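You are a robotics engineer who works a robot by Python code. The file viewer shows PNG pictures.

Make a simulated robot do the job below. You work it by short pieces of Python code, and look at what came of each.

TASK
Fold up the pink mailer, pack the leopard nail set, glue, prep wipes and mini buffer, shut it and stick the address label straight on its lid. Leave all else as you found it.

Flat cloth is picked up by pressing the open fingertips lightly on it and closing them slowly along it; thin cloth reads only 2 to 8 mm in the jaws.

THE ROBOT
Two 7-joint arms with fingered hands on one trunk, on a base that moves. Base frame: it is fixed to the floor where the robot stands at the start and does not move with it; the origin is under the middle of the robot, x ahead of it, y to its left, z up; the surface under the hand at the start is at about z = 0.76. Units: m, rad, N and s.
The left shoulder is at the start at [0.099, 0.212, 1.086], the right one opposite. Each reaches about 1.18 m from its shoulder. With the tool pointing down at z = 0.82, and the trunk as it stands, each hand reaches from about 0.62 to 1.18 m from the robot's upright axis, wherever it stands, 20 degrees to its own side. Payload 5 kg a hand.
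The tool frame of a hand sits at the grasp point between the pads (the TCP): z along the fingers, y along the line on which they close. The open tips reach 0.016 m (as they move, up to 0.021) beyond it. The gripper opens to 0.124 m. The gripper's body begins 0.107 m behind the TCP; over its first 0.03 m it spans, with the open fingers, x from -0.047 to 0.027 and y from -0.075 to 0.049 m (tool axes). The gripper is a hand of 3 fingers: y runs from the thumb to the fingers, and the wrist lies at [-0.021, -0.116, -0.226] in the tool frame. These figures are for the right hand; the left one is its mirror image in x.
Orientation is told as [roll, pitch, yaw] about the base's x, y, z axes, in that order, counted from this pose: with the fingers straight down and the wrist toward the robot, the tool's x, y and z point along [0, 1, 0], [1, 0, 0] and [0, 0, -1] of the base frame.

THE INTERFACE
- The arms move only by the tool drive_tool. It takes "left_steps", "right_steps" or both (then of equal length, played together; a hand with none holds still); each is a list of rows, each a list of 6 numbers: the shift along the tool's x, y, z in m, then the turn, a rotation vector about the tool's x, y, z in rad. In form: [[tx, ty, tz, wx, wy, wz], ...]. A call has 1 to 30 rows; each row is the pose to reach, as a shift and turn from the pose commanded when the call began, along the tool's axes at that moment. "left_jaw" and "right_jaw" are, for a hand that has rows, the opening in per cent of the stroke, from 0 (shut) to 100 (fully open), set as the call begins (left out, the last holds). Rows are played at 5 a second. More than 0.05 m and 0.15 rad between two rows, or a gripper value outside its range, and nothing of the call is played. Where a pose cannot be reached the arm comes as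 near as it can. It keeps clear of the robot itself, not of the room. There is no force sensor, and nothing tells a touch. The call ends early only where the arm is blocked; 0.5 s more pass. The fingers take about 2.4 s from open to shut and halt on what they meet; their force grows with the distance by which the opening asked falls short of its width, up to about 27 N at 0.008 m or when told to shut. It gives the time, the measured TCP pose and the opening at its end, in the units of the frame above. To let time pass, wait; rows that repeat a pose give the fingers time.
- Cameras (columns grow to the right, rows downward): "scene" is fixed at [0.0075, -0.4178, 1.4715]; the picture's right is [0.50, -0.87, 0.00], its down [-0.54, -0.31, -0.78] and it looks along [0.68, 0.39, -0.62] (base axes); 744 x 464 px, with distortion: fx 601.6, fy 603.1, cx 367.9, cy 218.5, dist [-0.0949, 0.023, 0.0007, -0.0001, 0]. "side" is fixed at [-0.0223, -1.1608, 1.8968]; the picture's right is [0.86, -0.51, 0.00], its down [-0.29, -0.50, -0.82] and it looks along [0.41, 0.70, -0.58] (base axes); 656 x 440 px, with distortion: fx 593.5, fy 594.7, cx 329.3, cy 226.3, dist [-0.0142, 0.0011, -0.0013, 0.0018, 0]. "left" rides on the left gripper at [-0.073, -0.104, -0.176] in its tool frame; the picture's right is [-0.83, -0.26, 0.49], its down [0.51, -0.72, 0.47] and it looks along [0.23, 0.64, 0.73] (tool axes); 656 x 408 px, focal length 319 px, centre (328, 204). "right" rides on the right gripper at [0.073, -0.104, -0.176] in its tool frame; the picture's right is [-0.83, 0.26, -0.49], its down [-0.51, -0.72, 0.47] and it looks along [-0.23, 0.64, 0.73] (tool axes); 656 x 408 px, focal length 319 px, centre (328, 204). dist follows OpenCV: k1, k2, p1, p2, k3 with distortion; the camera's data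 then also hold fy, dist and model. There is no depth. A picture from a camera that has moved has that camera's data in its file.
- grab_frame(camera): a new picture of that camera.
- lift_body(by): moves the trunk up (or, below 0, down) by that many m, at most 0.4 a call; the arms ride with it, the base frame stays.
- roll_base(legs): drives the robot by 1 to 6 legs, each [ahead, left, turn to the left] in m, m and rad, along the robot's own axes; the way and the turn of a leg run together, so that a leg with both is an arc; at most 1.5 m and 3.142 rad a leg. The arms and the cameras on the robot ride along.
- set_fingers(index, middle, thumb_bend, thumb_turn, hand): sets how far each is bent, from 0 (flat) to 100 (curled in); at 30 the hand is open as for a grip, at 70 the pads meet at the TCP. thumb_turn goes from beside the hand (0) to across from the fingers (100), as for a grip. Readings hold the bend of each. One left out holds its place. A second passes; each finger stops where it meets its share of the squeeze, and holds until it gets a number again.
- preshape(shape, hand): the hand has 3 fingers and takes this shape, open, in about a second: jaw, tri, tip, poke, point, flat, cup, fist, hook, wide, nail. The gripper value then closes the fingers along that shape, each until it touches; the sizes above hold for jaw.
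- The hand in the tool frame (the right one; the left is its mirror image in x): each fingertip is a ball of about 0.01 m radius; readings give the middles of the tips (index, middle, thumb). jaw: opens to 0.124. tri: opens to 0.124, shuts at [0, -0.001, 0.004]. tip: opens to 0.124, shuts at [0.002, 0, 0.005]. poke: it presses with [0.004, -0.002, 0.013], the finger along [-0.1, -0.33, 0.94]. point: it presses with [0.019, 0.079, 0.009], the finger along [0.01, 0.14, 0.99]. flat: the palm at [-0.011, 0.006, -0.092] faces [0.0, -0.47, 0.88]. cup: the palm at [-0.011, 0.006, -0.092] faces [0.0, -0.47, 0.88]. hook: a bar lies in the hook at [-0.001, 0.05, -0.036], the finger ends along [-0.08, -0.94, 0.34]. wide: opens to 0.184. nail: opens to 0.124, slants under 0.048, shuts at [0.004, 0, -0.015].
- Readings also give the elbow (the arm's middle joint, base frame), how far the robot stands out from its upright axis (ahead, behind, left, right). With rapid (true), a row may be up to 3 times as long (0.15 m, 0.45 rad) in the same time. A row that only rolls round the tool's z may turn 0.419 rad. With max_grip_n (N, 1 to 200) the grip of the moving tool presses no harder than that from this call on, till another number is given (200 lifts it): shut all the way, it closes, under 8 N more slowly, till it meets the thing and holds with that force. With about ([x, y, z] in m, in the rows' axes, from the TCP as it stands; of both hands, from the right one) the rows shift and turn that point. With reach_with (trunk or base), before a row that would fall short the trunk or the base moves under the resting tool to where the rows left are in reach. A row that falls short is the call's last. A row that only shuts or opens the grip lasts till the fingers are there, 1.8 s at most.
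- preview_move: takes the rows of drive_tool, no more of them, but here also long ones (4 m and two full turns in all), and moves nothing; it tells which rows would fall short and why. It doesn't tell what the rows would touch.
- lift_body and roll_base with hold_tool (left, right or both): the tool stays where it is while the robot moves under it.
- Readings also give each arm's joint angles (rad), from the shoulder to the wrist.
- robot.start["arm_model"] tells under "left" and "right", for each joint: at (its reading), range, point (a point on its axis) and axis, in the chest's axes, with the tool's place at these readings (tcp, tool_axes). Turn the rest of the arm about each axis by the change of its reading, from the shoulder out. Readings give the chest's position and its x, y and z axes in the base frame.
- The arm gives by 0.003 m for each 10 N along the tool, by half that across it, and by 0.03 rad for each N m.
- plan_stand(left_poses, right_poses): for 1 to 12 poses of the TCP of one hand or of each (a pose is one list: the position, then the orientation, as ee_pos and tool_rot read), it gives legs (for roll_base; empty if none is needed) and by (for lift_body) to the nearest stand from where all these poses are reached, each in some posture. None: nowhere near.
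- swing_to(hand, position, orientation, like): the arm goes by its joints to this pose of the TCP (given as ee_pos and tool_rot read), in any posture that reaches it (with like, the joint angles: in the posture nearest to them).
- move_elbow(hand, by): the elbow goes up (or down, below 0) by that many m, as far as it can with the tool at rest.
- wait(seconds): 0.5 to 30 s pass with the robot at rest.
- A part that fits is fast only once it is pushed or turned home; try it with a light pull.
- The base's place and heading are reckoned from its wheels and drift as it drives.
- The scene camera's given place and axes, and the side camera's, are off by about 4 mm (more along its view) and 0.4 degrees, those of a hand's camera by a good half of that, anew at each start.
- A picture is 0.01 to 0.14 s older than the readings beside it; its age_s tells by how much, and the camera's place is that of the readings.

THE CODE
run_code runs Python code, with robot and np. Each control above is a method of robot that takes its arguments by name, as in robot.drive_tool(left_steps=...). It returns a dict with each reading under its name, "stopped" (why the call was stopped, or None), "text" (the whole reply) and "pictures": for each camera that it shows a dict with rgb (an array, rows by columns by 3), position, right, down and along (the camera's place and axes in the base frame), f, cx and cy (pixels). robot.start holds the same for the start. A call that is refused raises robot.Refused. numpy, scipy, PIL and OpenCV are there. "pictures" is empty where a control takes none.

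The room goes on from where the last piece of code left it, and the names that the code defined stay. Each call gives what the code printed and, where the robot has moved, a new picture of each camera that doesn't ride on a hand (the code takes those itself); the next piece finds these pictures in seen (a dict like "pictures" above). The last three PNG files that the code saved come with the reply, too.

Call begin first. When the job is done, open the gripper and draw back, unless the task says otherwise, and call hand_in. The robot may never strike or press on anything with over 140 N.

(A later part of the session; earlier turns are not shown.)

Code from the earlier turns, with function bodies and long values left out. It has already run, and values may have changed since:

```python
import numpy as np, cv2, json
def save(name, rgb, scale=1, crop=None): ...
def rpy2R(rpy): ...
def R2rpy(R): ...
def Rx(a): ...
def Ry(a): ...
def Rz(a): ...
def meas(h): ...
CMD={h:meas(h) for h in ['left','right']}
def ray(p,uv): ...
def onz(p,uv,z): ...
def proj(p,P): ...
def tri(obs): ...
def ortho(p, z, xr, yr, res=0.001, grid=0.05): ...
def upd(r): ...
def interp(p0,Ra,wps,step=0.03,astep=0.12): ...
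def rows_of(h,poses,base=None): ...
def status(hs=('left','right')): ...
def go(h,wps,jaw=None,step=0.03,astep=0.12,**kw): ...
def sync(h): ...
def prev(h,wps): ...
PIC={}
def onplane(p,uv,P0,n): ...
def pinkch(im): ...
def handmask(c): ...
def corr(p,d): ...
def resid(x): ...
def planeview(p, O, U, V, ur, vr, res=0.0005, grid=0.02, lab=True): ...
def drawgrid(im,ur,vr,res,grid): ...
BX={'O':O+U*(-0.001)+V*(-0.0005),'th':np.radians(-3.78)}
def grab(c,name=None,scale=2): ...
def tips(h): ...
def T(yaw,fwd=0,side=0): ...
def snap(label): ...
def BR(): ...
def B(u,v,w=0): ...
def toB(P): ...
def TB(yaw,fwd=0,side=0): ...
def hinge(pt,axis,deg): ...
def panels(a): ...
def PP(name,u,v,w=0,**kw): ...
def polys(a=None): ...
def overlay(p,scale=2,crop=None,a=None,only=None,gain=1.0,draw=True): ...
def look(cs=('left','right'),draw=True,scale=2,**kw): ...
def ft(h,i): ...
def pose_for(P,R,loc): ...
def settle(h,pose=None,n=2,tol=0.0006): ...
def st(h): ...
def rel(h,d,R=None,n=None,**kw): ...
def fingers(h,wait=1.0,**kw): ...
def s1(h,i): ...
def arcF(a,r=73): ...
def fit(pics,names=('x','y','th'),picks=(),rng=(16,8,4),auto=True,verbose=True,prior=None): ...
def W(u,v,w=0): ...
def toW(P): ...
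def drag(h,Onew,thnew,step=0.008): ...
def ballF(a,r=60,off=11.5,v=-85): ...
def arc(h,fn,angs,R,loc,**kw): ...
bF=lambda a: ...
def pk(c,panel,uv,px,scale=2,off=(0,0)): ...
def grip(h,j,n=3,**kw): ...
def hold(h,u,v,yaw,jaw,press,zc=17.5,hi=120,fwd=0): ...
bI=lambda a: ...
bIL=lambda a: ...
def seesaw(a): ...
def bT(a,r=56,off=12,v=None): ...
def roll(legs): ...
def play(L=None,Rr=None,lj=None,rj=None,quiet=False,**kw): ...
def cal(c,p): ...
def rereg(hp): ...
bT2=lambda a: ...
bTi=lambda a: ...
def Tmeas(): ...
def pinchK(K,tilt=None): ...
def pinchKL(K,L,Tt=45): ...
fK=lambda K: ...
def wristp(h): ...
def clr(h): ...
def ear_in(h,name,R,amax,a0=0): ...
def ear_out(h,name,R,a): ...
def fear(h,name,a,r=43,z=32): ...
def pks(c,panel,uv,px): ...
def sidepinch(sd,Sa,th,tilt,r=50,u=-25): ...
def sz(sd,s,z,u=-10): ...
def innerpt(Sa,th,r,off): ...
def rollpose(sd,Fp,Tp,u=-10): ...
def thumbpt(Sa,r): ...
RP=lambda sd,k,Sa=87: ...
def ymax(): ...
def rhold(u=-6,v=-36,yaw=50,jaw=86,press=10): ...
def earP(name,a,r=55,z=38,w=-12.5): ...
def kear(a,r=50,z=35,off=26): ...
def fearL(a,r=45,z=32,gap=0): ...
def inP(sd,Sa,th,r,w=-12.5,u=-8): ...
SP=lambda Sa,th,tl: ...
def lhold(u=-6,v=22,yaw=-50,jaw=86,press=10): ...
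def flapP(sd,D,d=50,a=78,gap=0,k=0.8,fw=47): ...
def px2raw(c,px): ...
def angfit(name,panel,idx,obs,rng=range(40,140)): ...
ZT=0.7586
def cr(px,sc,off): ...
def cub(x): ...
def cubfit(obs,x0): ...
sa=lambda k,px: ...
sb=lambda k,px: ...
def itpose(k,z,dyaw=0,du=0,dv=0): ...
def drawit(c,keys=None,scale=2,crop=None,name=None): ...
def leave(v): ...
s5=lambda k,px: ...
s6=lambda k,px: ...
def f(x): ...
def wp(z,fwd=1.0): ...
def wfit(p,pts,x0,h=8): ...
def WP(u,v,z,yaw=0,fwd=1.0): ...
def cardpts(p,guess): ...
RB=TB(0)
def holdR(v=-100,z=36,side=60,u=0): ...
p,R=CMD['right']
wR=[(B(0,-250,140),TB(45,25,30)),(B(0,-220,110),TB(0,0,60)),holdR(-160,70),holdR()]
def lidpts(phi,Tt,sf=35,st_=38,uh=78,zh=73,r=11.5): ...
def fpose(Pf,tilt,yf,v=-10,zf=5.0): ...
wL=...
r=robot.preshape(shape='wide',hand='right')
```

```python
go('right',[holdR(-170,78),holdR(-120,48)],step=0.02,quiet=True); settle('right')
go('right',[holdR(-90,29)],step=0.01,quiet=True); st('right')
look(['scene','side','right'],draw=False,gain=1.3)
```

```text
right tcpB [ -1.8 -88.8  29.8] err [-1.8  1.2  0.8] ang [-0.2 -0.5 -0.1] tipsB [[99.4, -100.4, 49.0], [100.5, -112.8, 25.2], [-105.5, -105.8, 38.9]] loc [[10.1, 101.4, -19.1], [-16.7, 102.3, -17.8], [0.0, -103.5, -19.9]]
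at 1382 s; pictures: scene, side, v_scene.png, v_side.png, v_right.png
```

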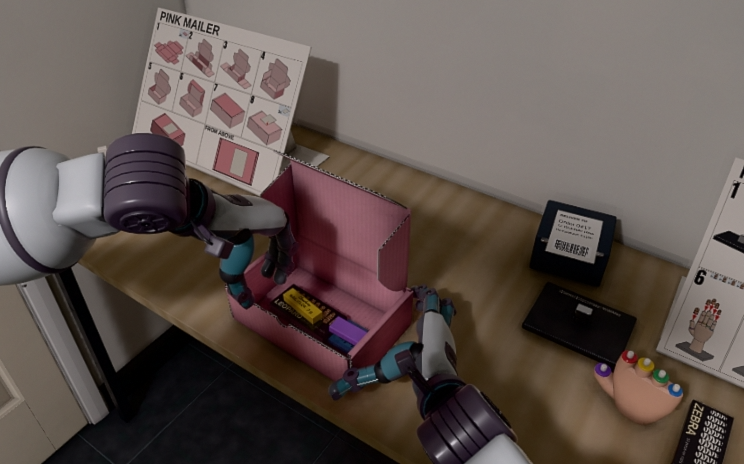

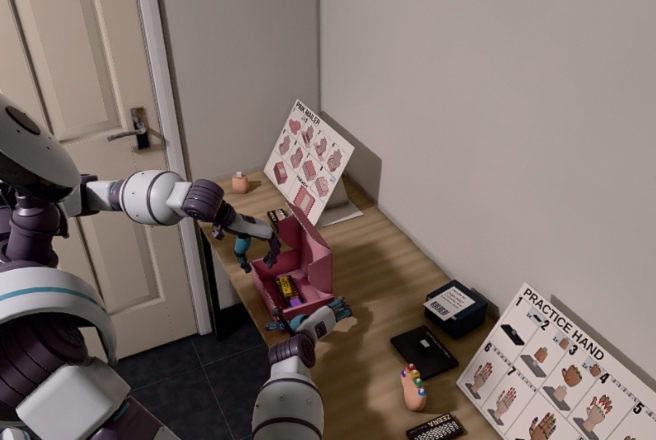

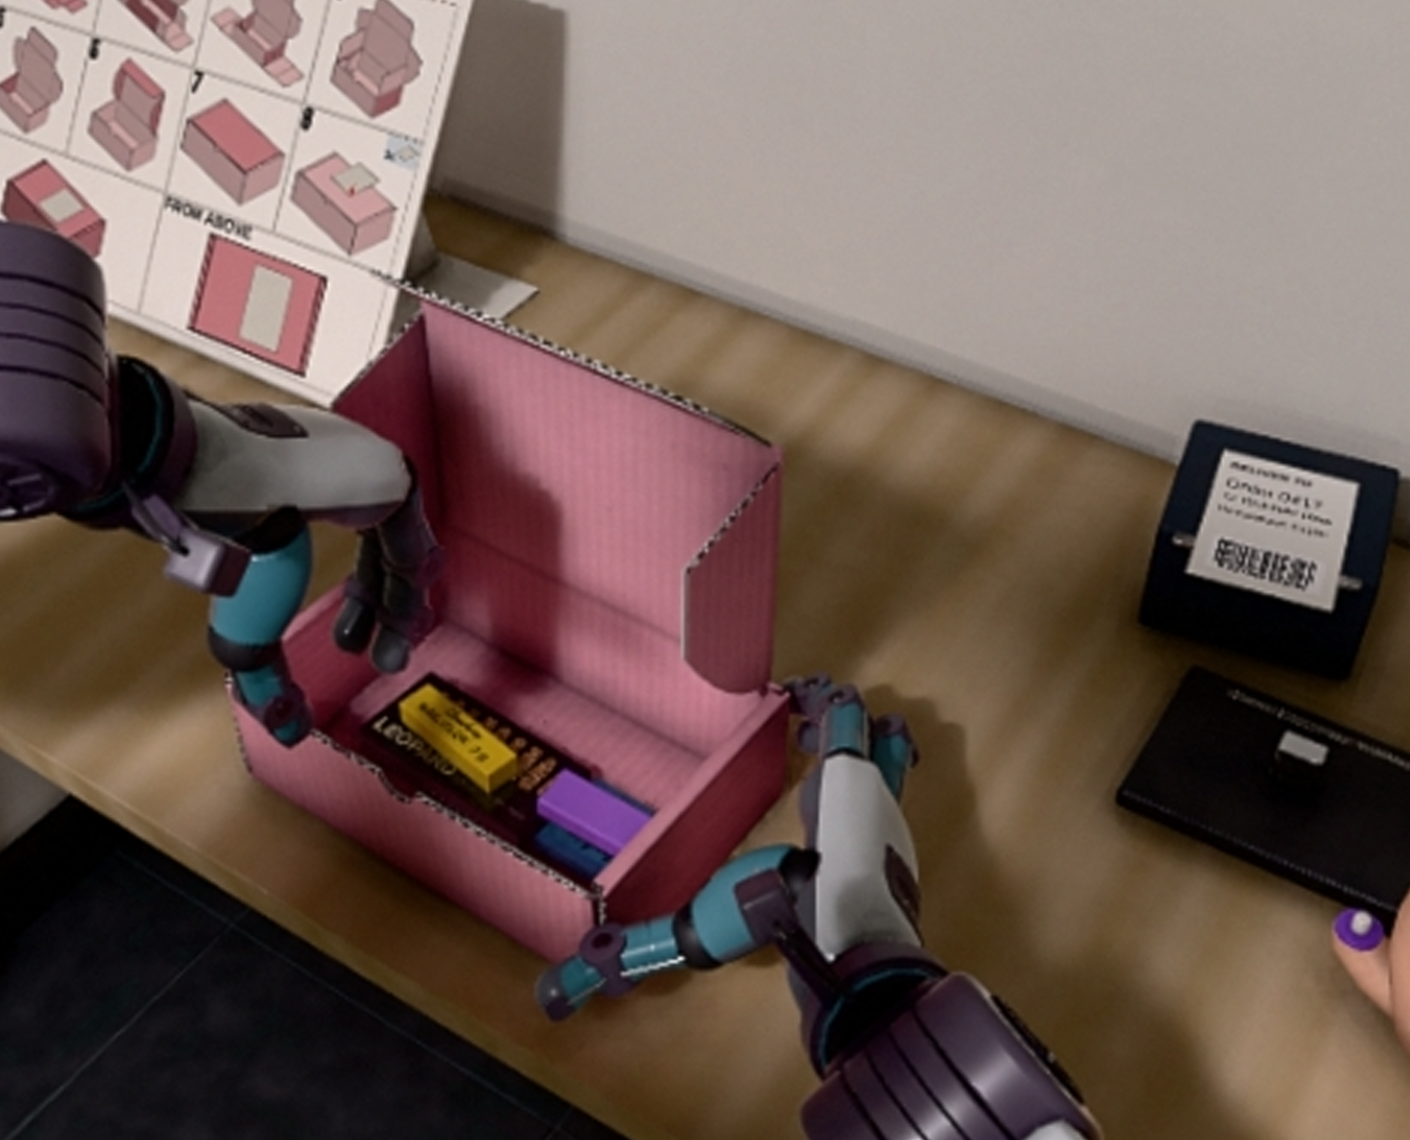

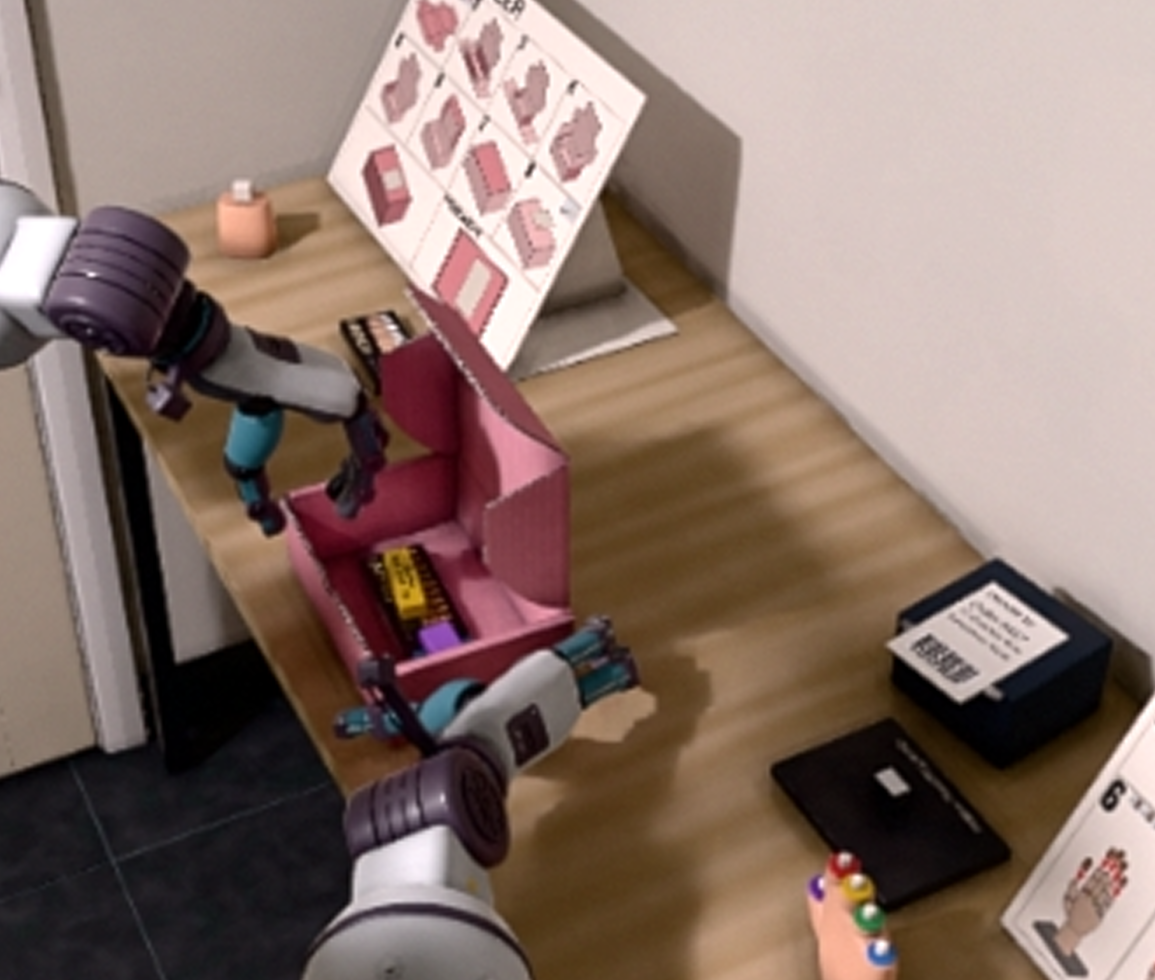

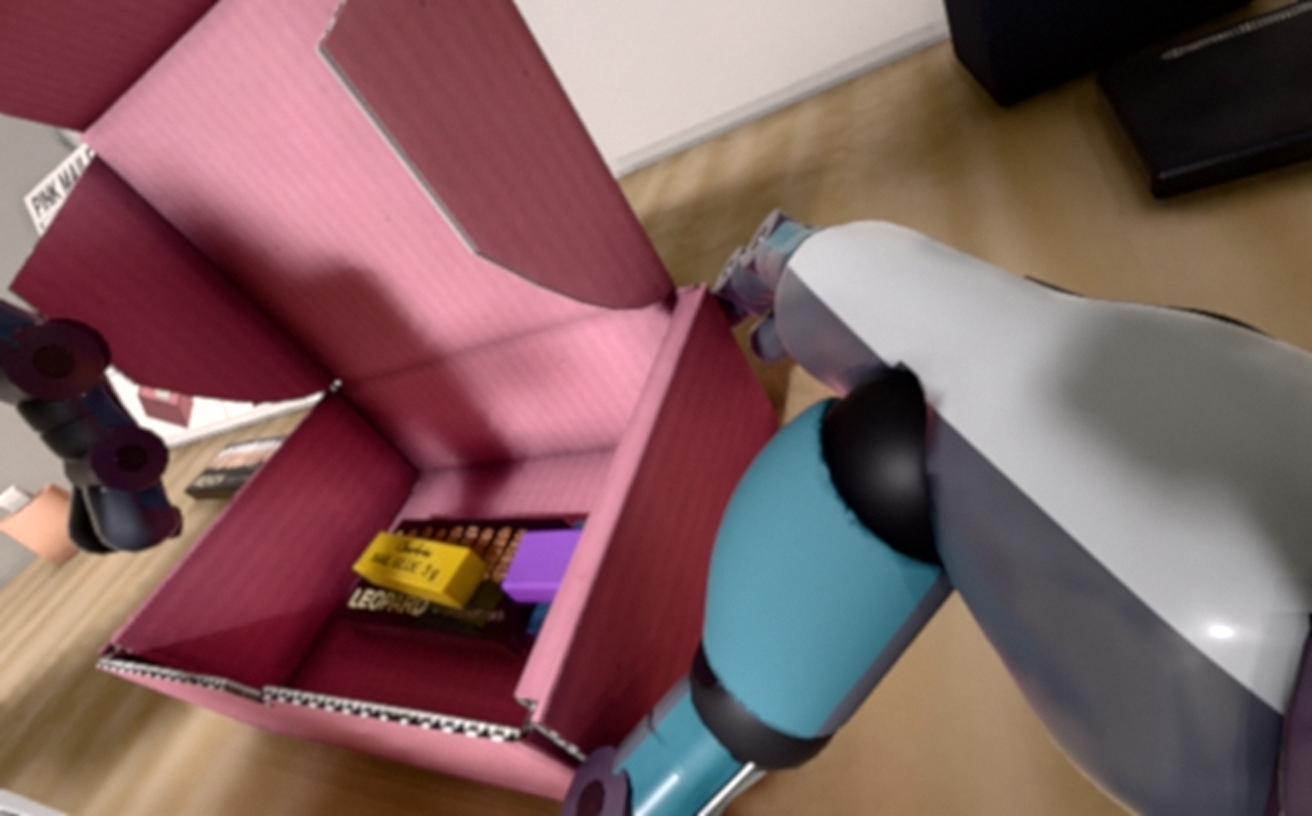

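```python
pm,Rm=meas('right')
def tl(c,px,x=0):
    P=np.ravel(onplane(PIC[c],px2raw(c,px),pm+Rm[:,0]*x/1000,Rm[:,0]))
    return (Rm.T@(P-pm)*1000).round(0), toB(P).round(0)
for n,px,x in (('tip',(555,998),0),('IP',(603,958),0),('MCP',(705,935),0),('fat',(750,895),0),('inner prox',(655,920),0),('inner fat',(730,858),0),('idx PIP',(845,700),14),('idx DIP',(815,692),12),('knuckle',(850,770),16)):
    print(n,tl('scene',px,x))
go('right',holdR(-104,36),step=0.01,quiet=True)
for c in ('scene','side','right','left'): grab(c)
fit([PIC[c] for c in ('scene','side','right','left')],names=('x','y','th','L'))
look(['right'])
```

```text
tip (array([   0., -109.,  -29.]), array([-111., -114.,   43.]))
IP (array([  0., -82., -36.]), array([ -84., -120.,   47.]))
MCP (array([  0., -60., -82.]), array([ -63., -159.,   70.]))
fat (array([  0., -34., -88.]), array([ -36., -165.,   74.]))
inner prox (array([  0., -55., -47.]), array([ -58., -130.,   53.]))
inner fat (array([  0., -12., -60.]), array([ -14., -141.,   60.]))
idx PIP (array([ 14.,  89., -68.]), array([  87., -141.,   77.]))
idx DIP (array([ 12.,  98., -42.]), array([  96., -119.,   62.]))
knuckle (array([  16.,   34., -108.]), array([  32., -174.,   98.]))
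fit {'x': 515.4, 'y': -35.2, 'th': -4.9, 'L': 2.5} n {'base': 97, 'F': 112, 'K': 26, 'L': 57, 'T': 40, 'FL': 21, 'KL': 4, 'SL': 33, 'ML': 30, 'IL': 20, 'KR': 12, 'DR': 34, 'SR': 45, 'IR': 3, 'DL': 11, 'MR': 15} med 0.78 picks []
at 1382 s; pictures: scene, side, right.png, left.png, v_right.png
```

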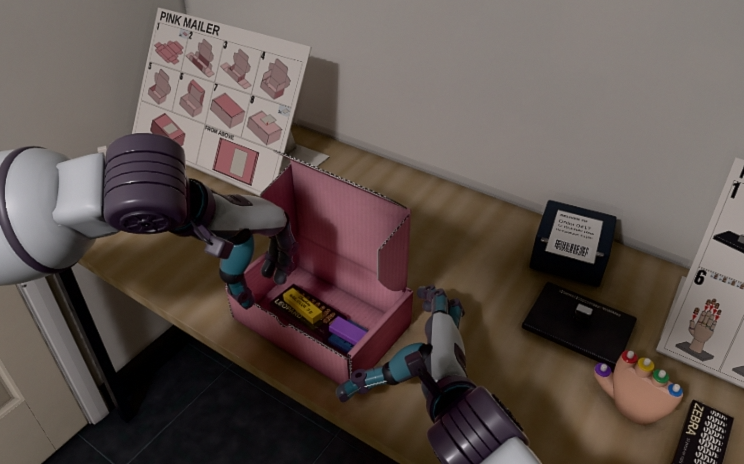

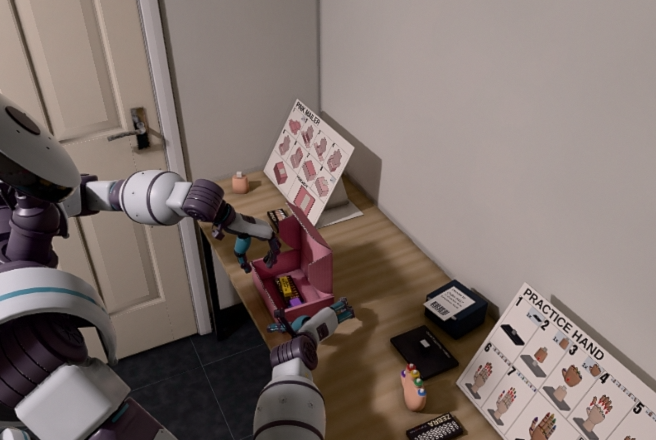

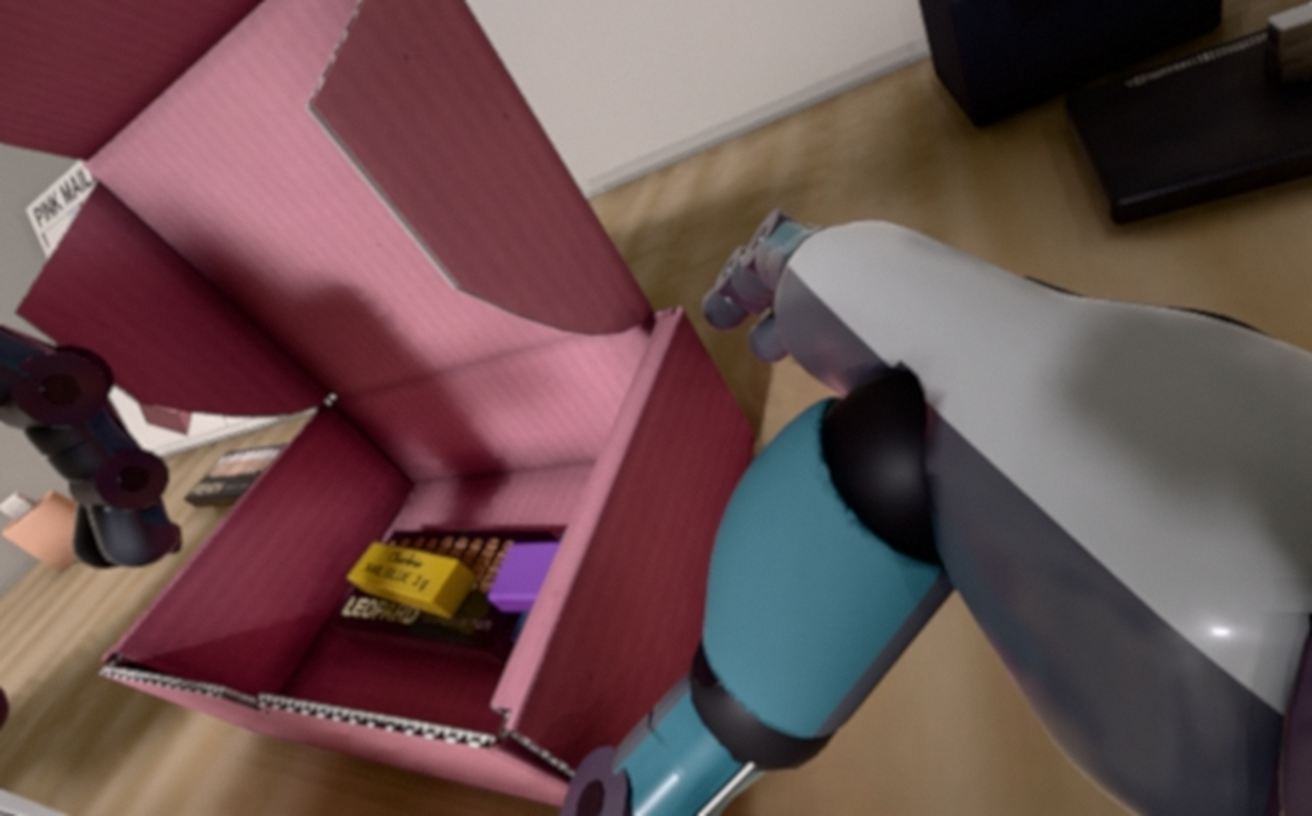

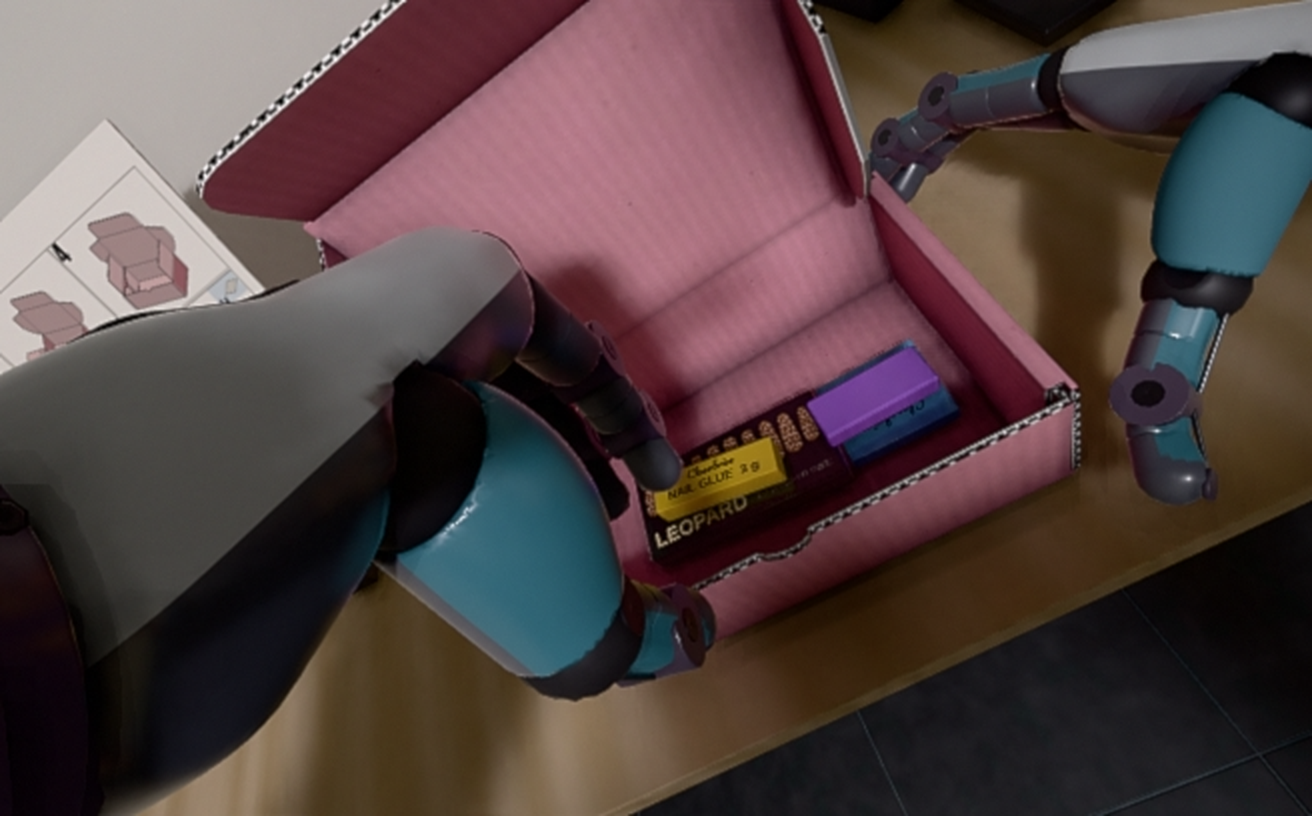

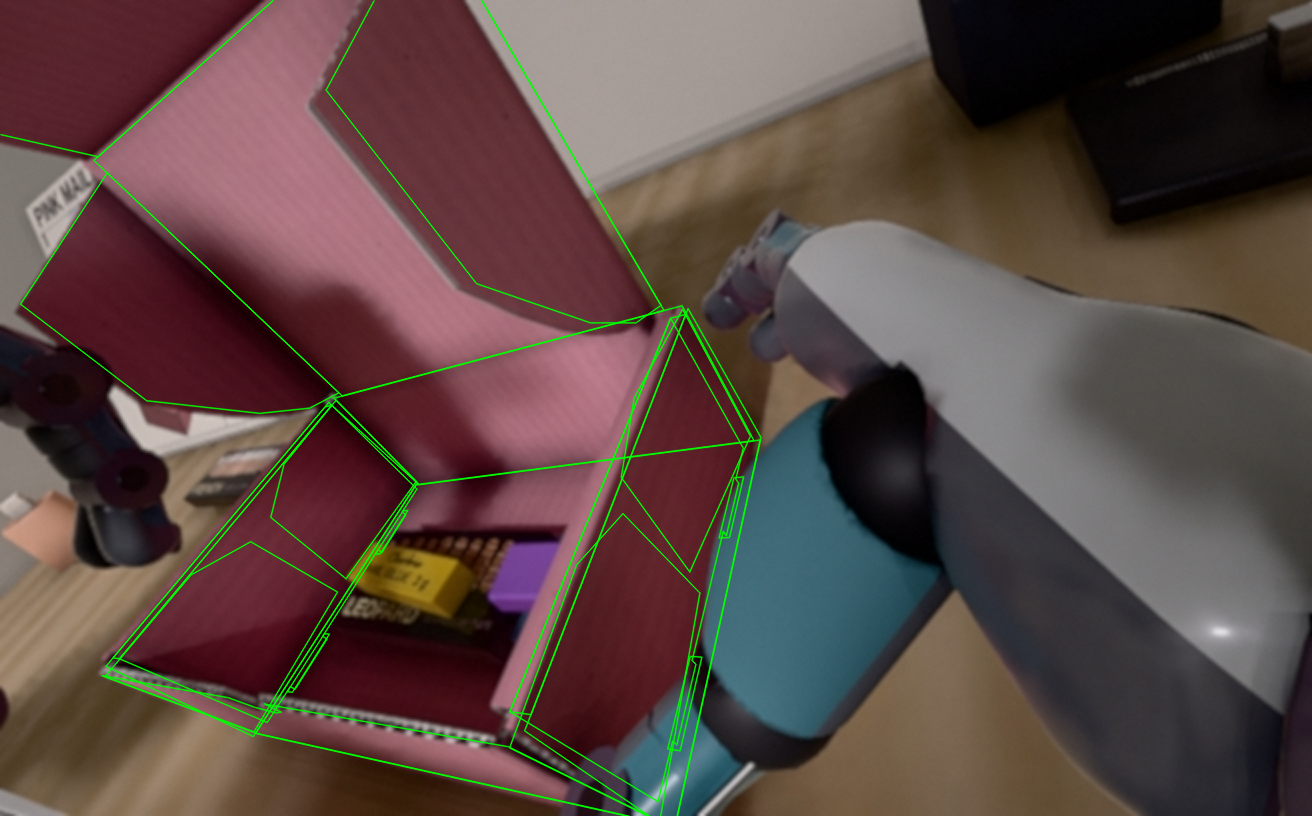

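```python
go('right',[holdR(-150,62),holdR(-200,120)],step=0.02,quiet=True)
r=robot.preshape(shape='jaw',hand='right'); upd(r); grip('right',40,n=2)
L0=2.4
for D in (70,87,110,131):
    p,R=flapP('L',D,k=0.8*(D>95)); print(D,toB(p).round(0),(BR().T@R).round(2).tolist(), toB(p+R@np.array([0.021,-0.116,-0.226])).round(0))
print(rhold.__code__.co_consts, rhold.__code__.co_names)
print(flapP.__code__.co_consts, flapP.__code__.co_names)
print(prev('left',[(B(-70,200,150),TB(-30,10))]+[flapP('L',D,k=0.8*(D>95)) for D in (60,87,110,131)]))
print(prev('right',[(B(-60,-150,130),TB(30,0,25)),(B(-35,-45,112),TB(45)),(B(-2,-38,8),TB(45))]))
```

```text
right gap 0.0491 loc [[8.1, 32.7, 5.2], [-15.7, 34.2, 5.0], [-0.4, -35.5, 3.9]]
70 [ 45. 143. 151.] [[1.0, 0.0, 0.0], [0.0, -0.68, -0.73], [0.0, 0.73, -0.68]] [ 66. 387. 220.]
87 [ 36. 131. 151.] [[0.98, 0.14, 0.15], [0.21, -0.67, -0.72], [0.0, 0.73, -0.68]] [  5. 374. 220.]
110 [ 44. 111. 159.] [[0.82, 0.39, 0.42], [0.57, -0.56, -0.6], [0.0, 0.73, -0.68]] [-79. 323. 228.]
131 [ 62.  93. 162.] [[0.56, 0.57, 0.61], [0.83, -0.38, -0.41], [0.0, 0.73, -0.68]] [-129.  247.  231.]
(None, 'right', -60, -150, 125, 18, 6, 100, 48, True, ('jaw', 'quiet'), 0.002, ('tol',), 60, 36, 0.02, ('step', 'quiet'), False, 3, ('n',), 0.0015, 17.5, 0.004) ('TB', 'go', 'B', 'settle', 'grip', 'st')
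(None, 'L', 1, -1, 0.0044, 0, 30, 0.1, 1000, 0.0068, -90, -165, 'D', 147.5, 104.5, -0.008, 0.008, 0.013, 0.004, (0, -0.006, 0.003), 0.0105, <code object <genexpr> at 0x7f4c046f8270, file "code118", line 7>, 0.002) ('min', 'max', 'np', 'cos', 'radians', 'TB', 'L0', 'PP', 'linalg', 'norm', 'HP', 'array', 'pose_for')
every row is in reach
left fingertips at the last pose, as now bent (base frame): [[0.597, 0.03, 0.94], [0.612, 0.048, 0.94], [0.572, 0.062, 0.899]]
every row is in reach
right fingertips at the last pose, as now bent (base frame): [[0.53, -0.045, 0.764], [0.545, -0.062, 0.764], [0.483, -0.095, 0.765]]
at 1387 s; pictures: scene, side
```

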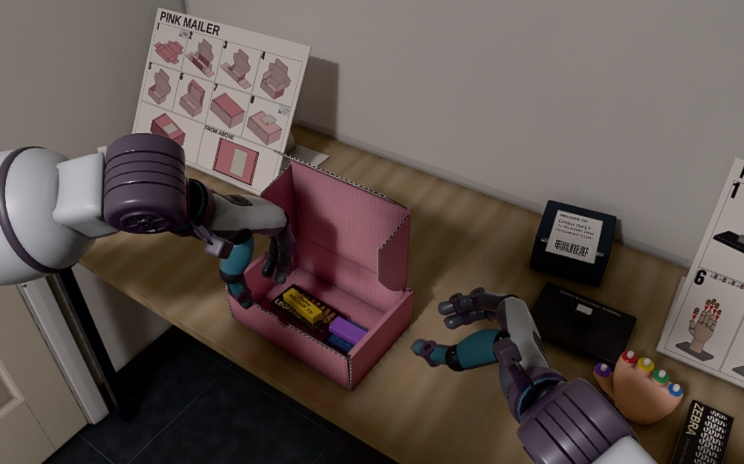

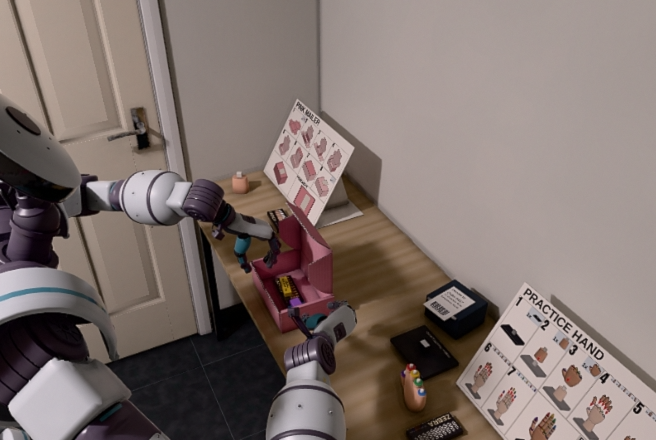

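```python
RB=TB(0)
go('left',[(B(-80,110,130),RB),(B(-80,179,130),RB)],jaw=0,quiet=True); settle('left')
grab('left'); p=PIC['left']; print(toB(np.array(p['position'])).round(1))
im=planeview(p,B(0,0,73),BR()[:,1]*-1,BR()[:,0],(-0.13,-0.08),(-0.08,0.09),res=0.0002,grid=0.01)
save('a.png',p['rgb'],7,(330,60,480,260))
look(['left'])
```

```text
[-190.3  103.6  309.3]
at 1390 s; pictures: scene, side, left.png, a.png, v_left.png
```

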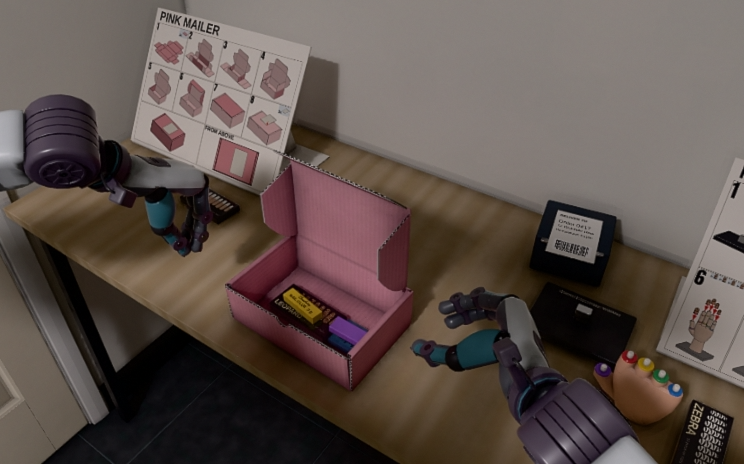

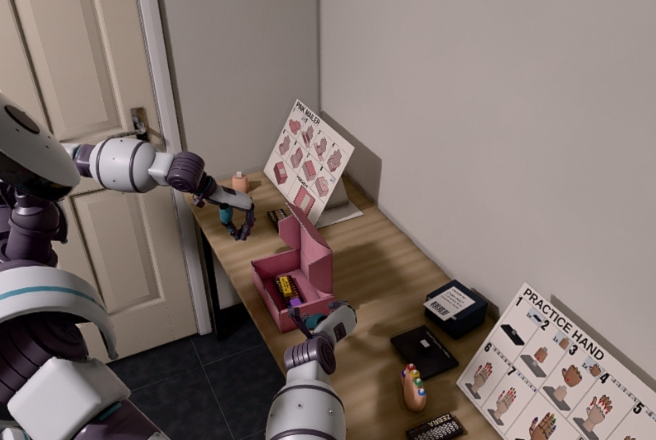

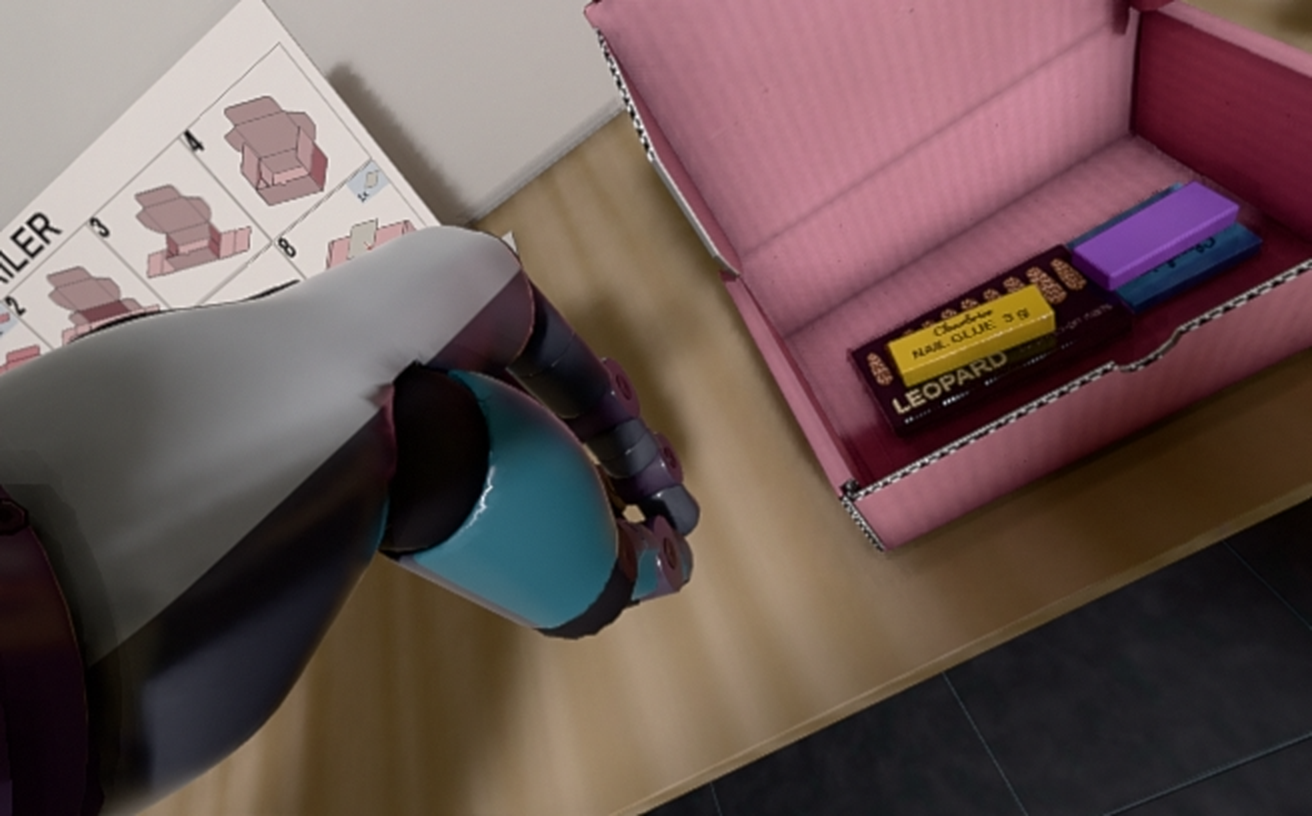

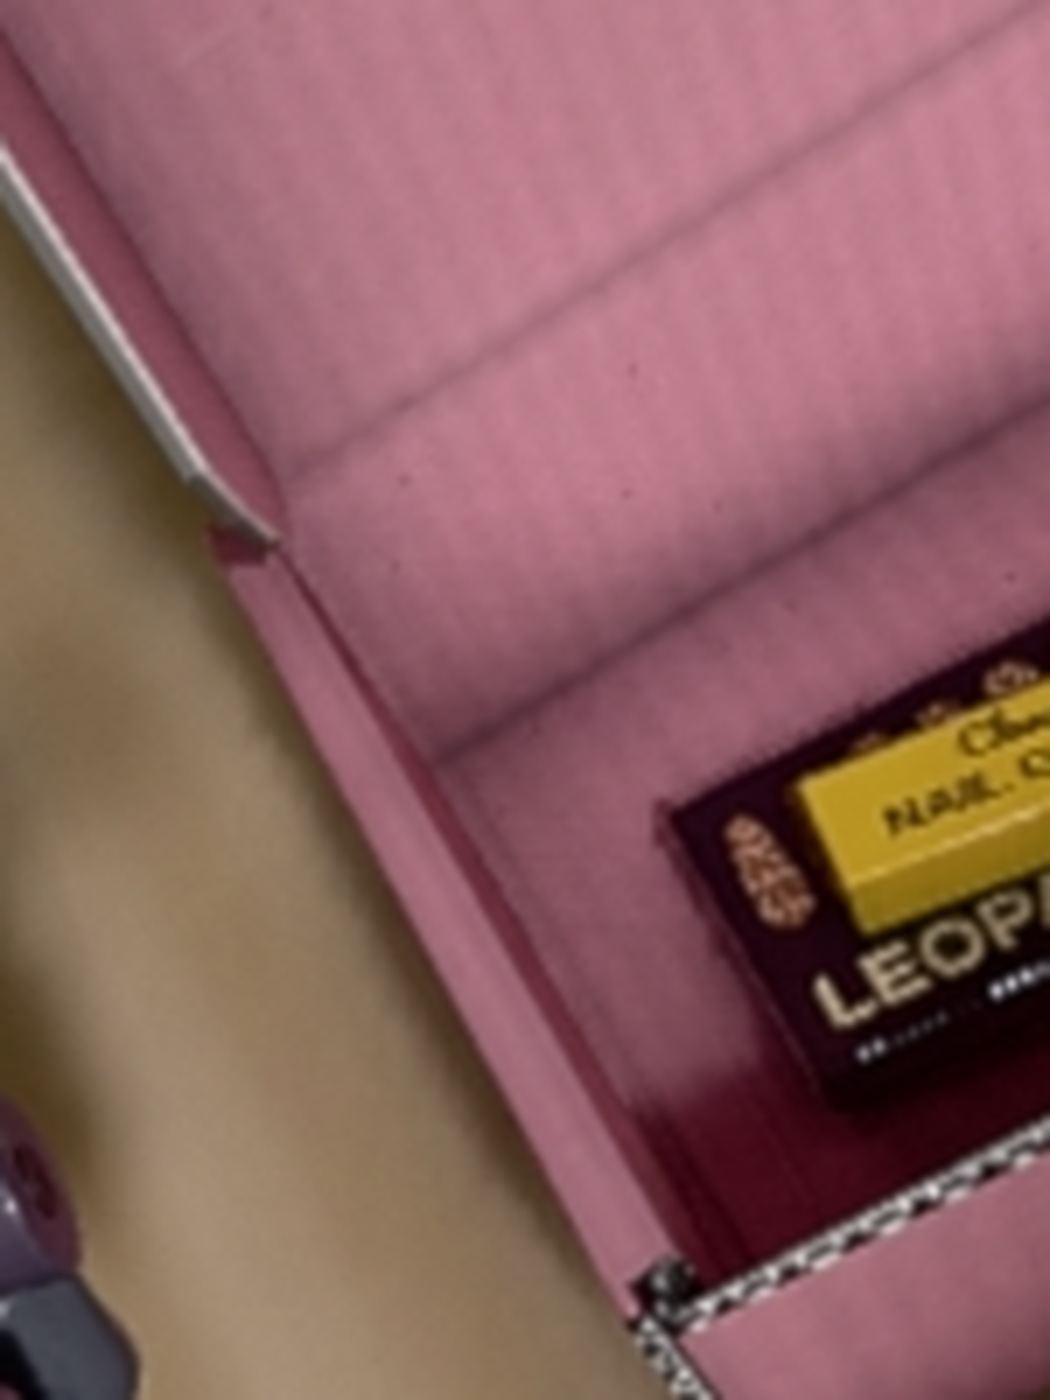

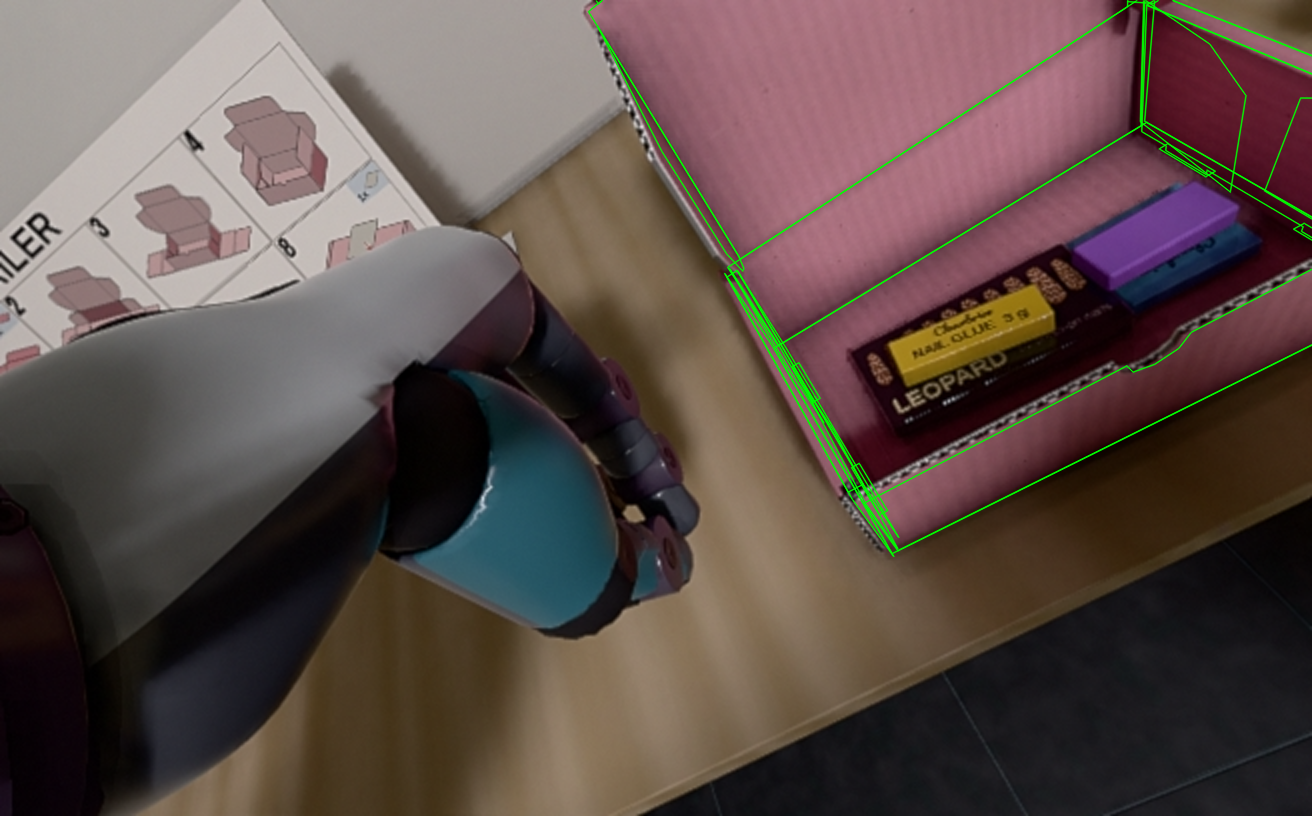

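```python
p=PIC['left']; z0=BX['O'][2]
for n,px,h in (('leo bl',(849,352),13.5),('leo br',(1062,244),13.5),('leo fl',(893,425),13.5),('leo fr',(1130,320),13.5),('w br',(1178,182),9.5),('w fr',(1262,240),9.5),('w fl',(1128,303),9.5),('buf br',(1197,181),21.5),('buf fr',(1238,206),21.5),('wall FL top out',(838,490),74.5),('wall BL top out',(722,280),74.5),('FL bottom',(886,551),-1.5)):
    print(n,toB(np.ravel(onz(p,px2raw('left',px),z0+h/1000))).round(1))
for yaw,u,v,j in ((45,-2,-36,86),(42,-2,-34,86),(45,0,-36,90)):
    R=BR().T@TB(yaw); h=(1.24*j+20)/2
    print([ (np.array([u,v,0])+R@np.array(l))[:2].round(0) for l in ((9,h,0),(-16,h,0),(0,-h-1,0),(-30,60,0),(-25,75,0))])
```

```text
leo bl [31.4 80.6 13.5]
leo br [ 22.3 -33.8  13.5]
leo fl [-21.8  83.   13.5]
leo fr [-32.8 -27.4  13.5]
w br [ 22.5 -91.6   9.5]
w fr [-26.8 -89.7   9.5]
w fl [-22.5 -34.2   9.5]
buf br [  9.1 -88.6  21.5]
buf fr [-13.2 -88.7  21.5]
wall FL top out [-70.2 118.4  74.5]
wall BL top out [ 70.  118.3  74.5]
FL bottom [-71.3 117.3  -1.5]
[array([36., 15.]), array([54., -3.]), array([-47., -81.]), array([ 62., -15.]), array([69., -1.])]
[array([39., 15.]), array([56., -4.]), array([-50., -77.]), array([ 63., -16.]), array([70., -2.])]
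[array([40., 17.]), array([58., -1.]), array([-47., -83.]), array([ 64., -15.]), array([71., -1.])]
at 1390 s; pictures: none, as the robot has not moved
```

```python
R45=TB(45)
go('right',[(B(-50,-170,135),TB(25,0,25)),(B(-60,-110,125),R45),(B(-36,-42,110),R45)],step=0.025,quiet=True); settle('right',tol=0.002)
go('right',[(B(-20,-38,70),R45),(B(-6,-36,52),R45)],step=0.015,quiet=True)
grip('right',88,n=3,max_grip_n=200)
go('right',[(B(-2,-36,44),R45)],quiet=True); settle('right',tol=0.0015); st('right')
look(['scene','right','left'],draw=False,gain=1.4)
```

```text
right gap 0.1098 loc [[7.5, 64.3, 5.4], [-16.1, 63.8, 4.5], [0.2, -66.2, 4.0]]
right tcpB [ -1.4 -36.3  43.8] err [ 0.6 -0.3 -0.2] ang [-0.2 -0.  -0.2] tipsB [[39.0, 14.3, 38.2], [55.2, -2.8, 39.2], [-48.5, -82.8, 39.9]] loc [[7.5, 64.3, 5.4], [-16.1, 63.8, 4.5], [0.2, -66.2, 4.0]]
at 1399 s; pictures: scene, side, v_scene.png, v_right.png, v_left.png
```

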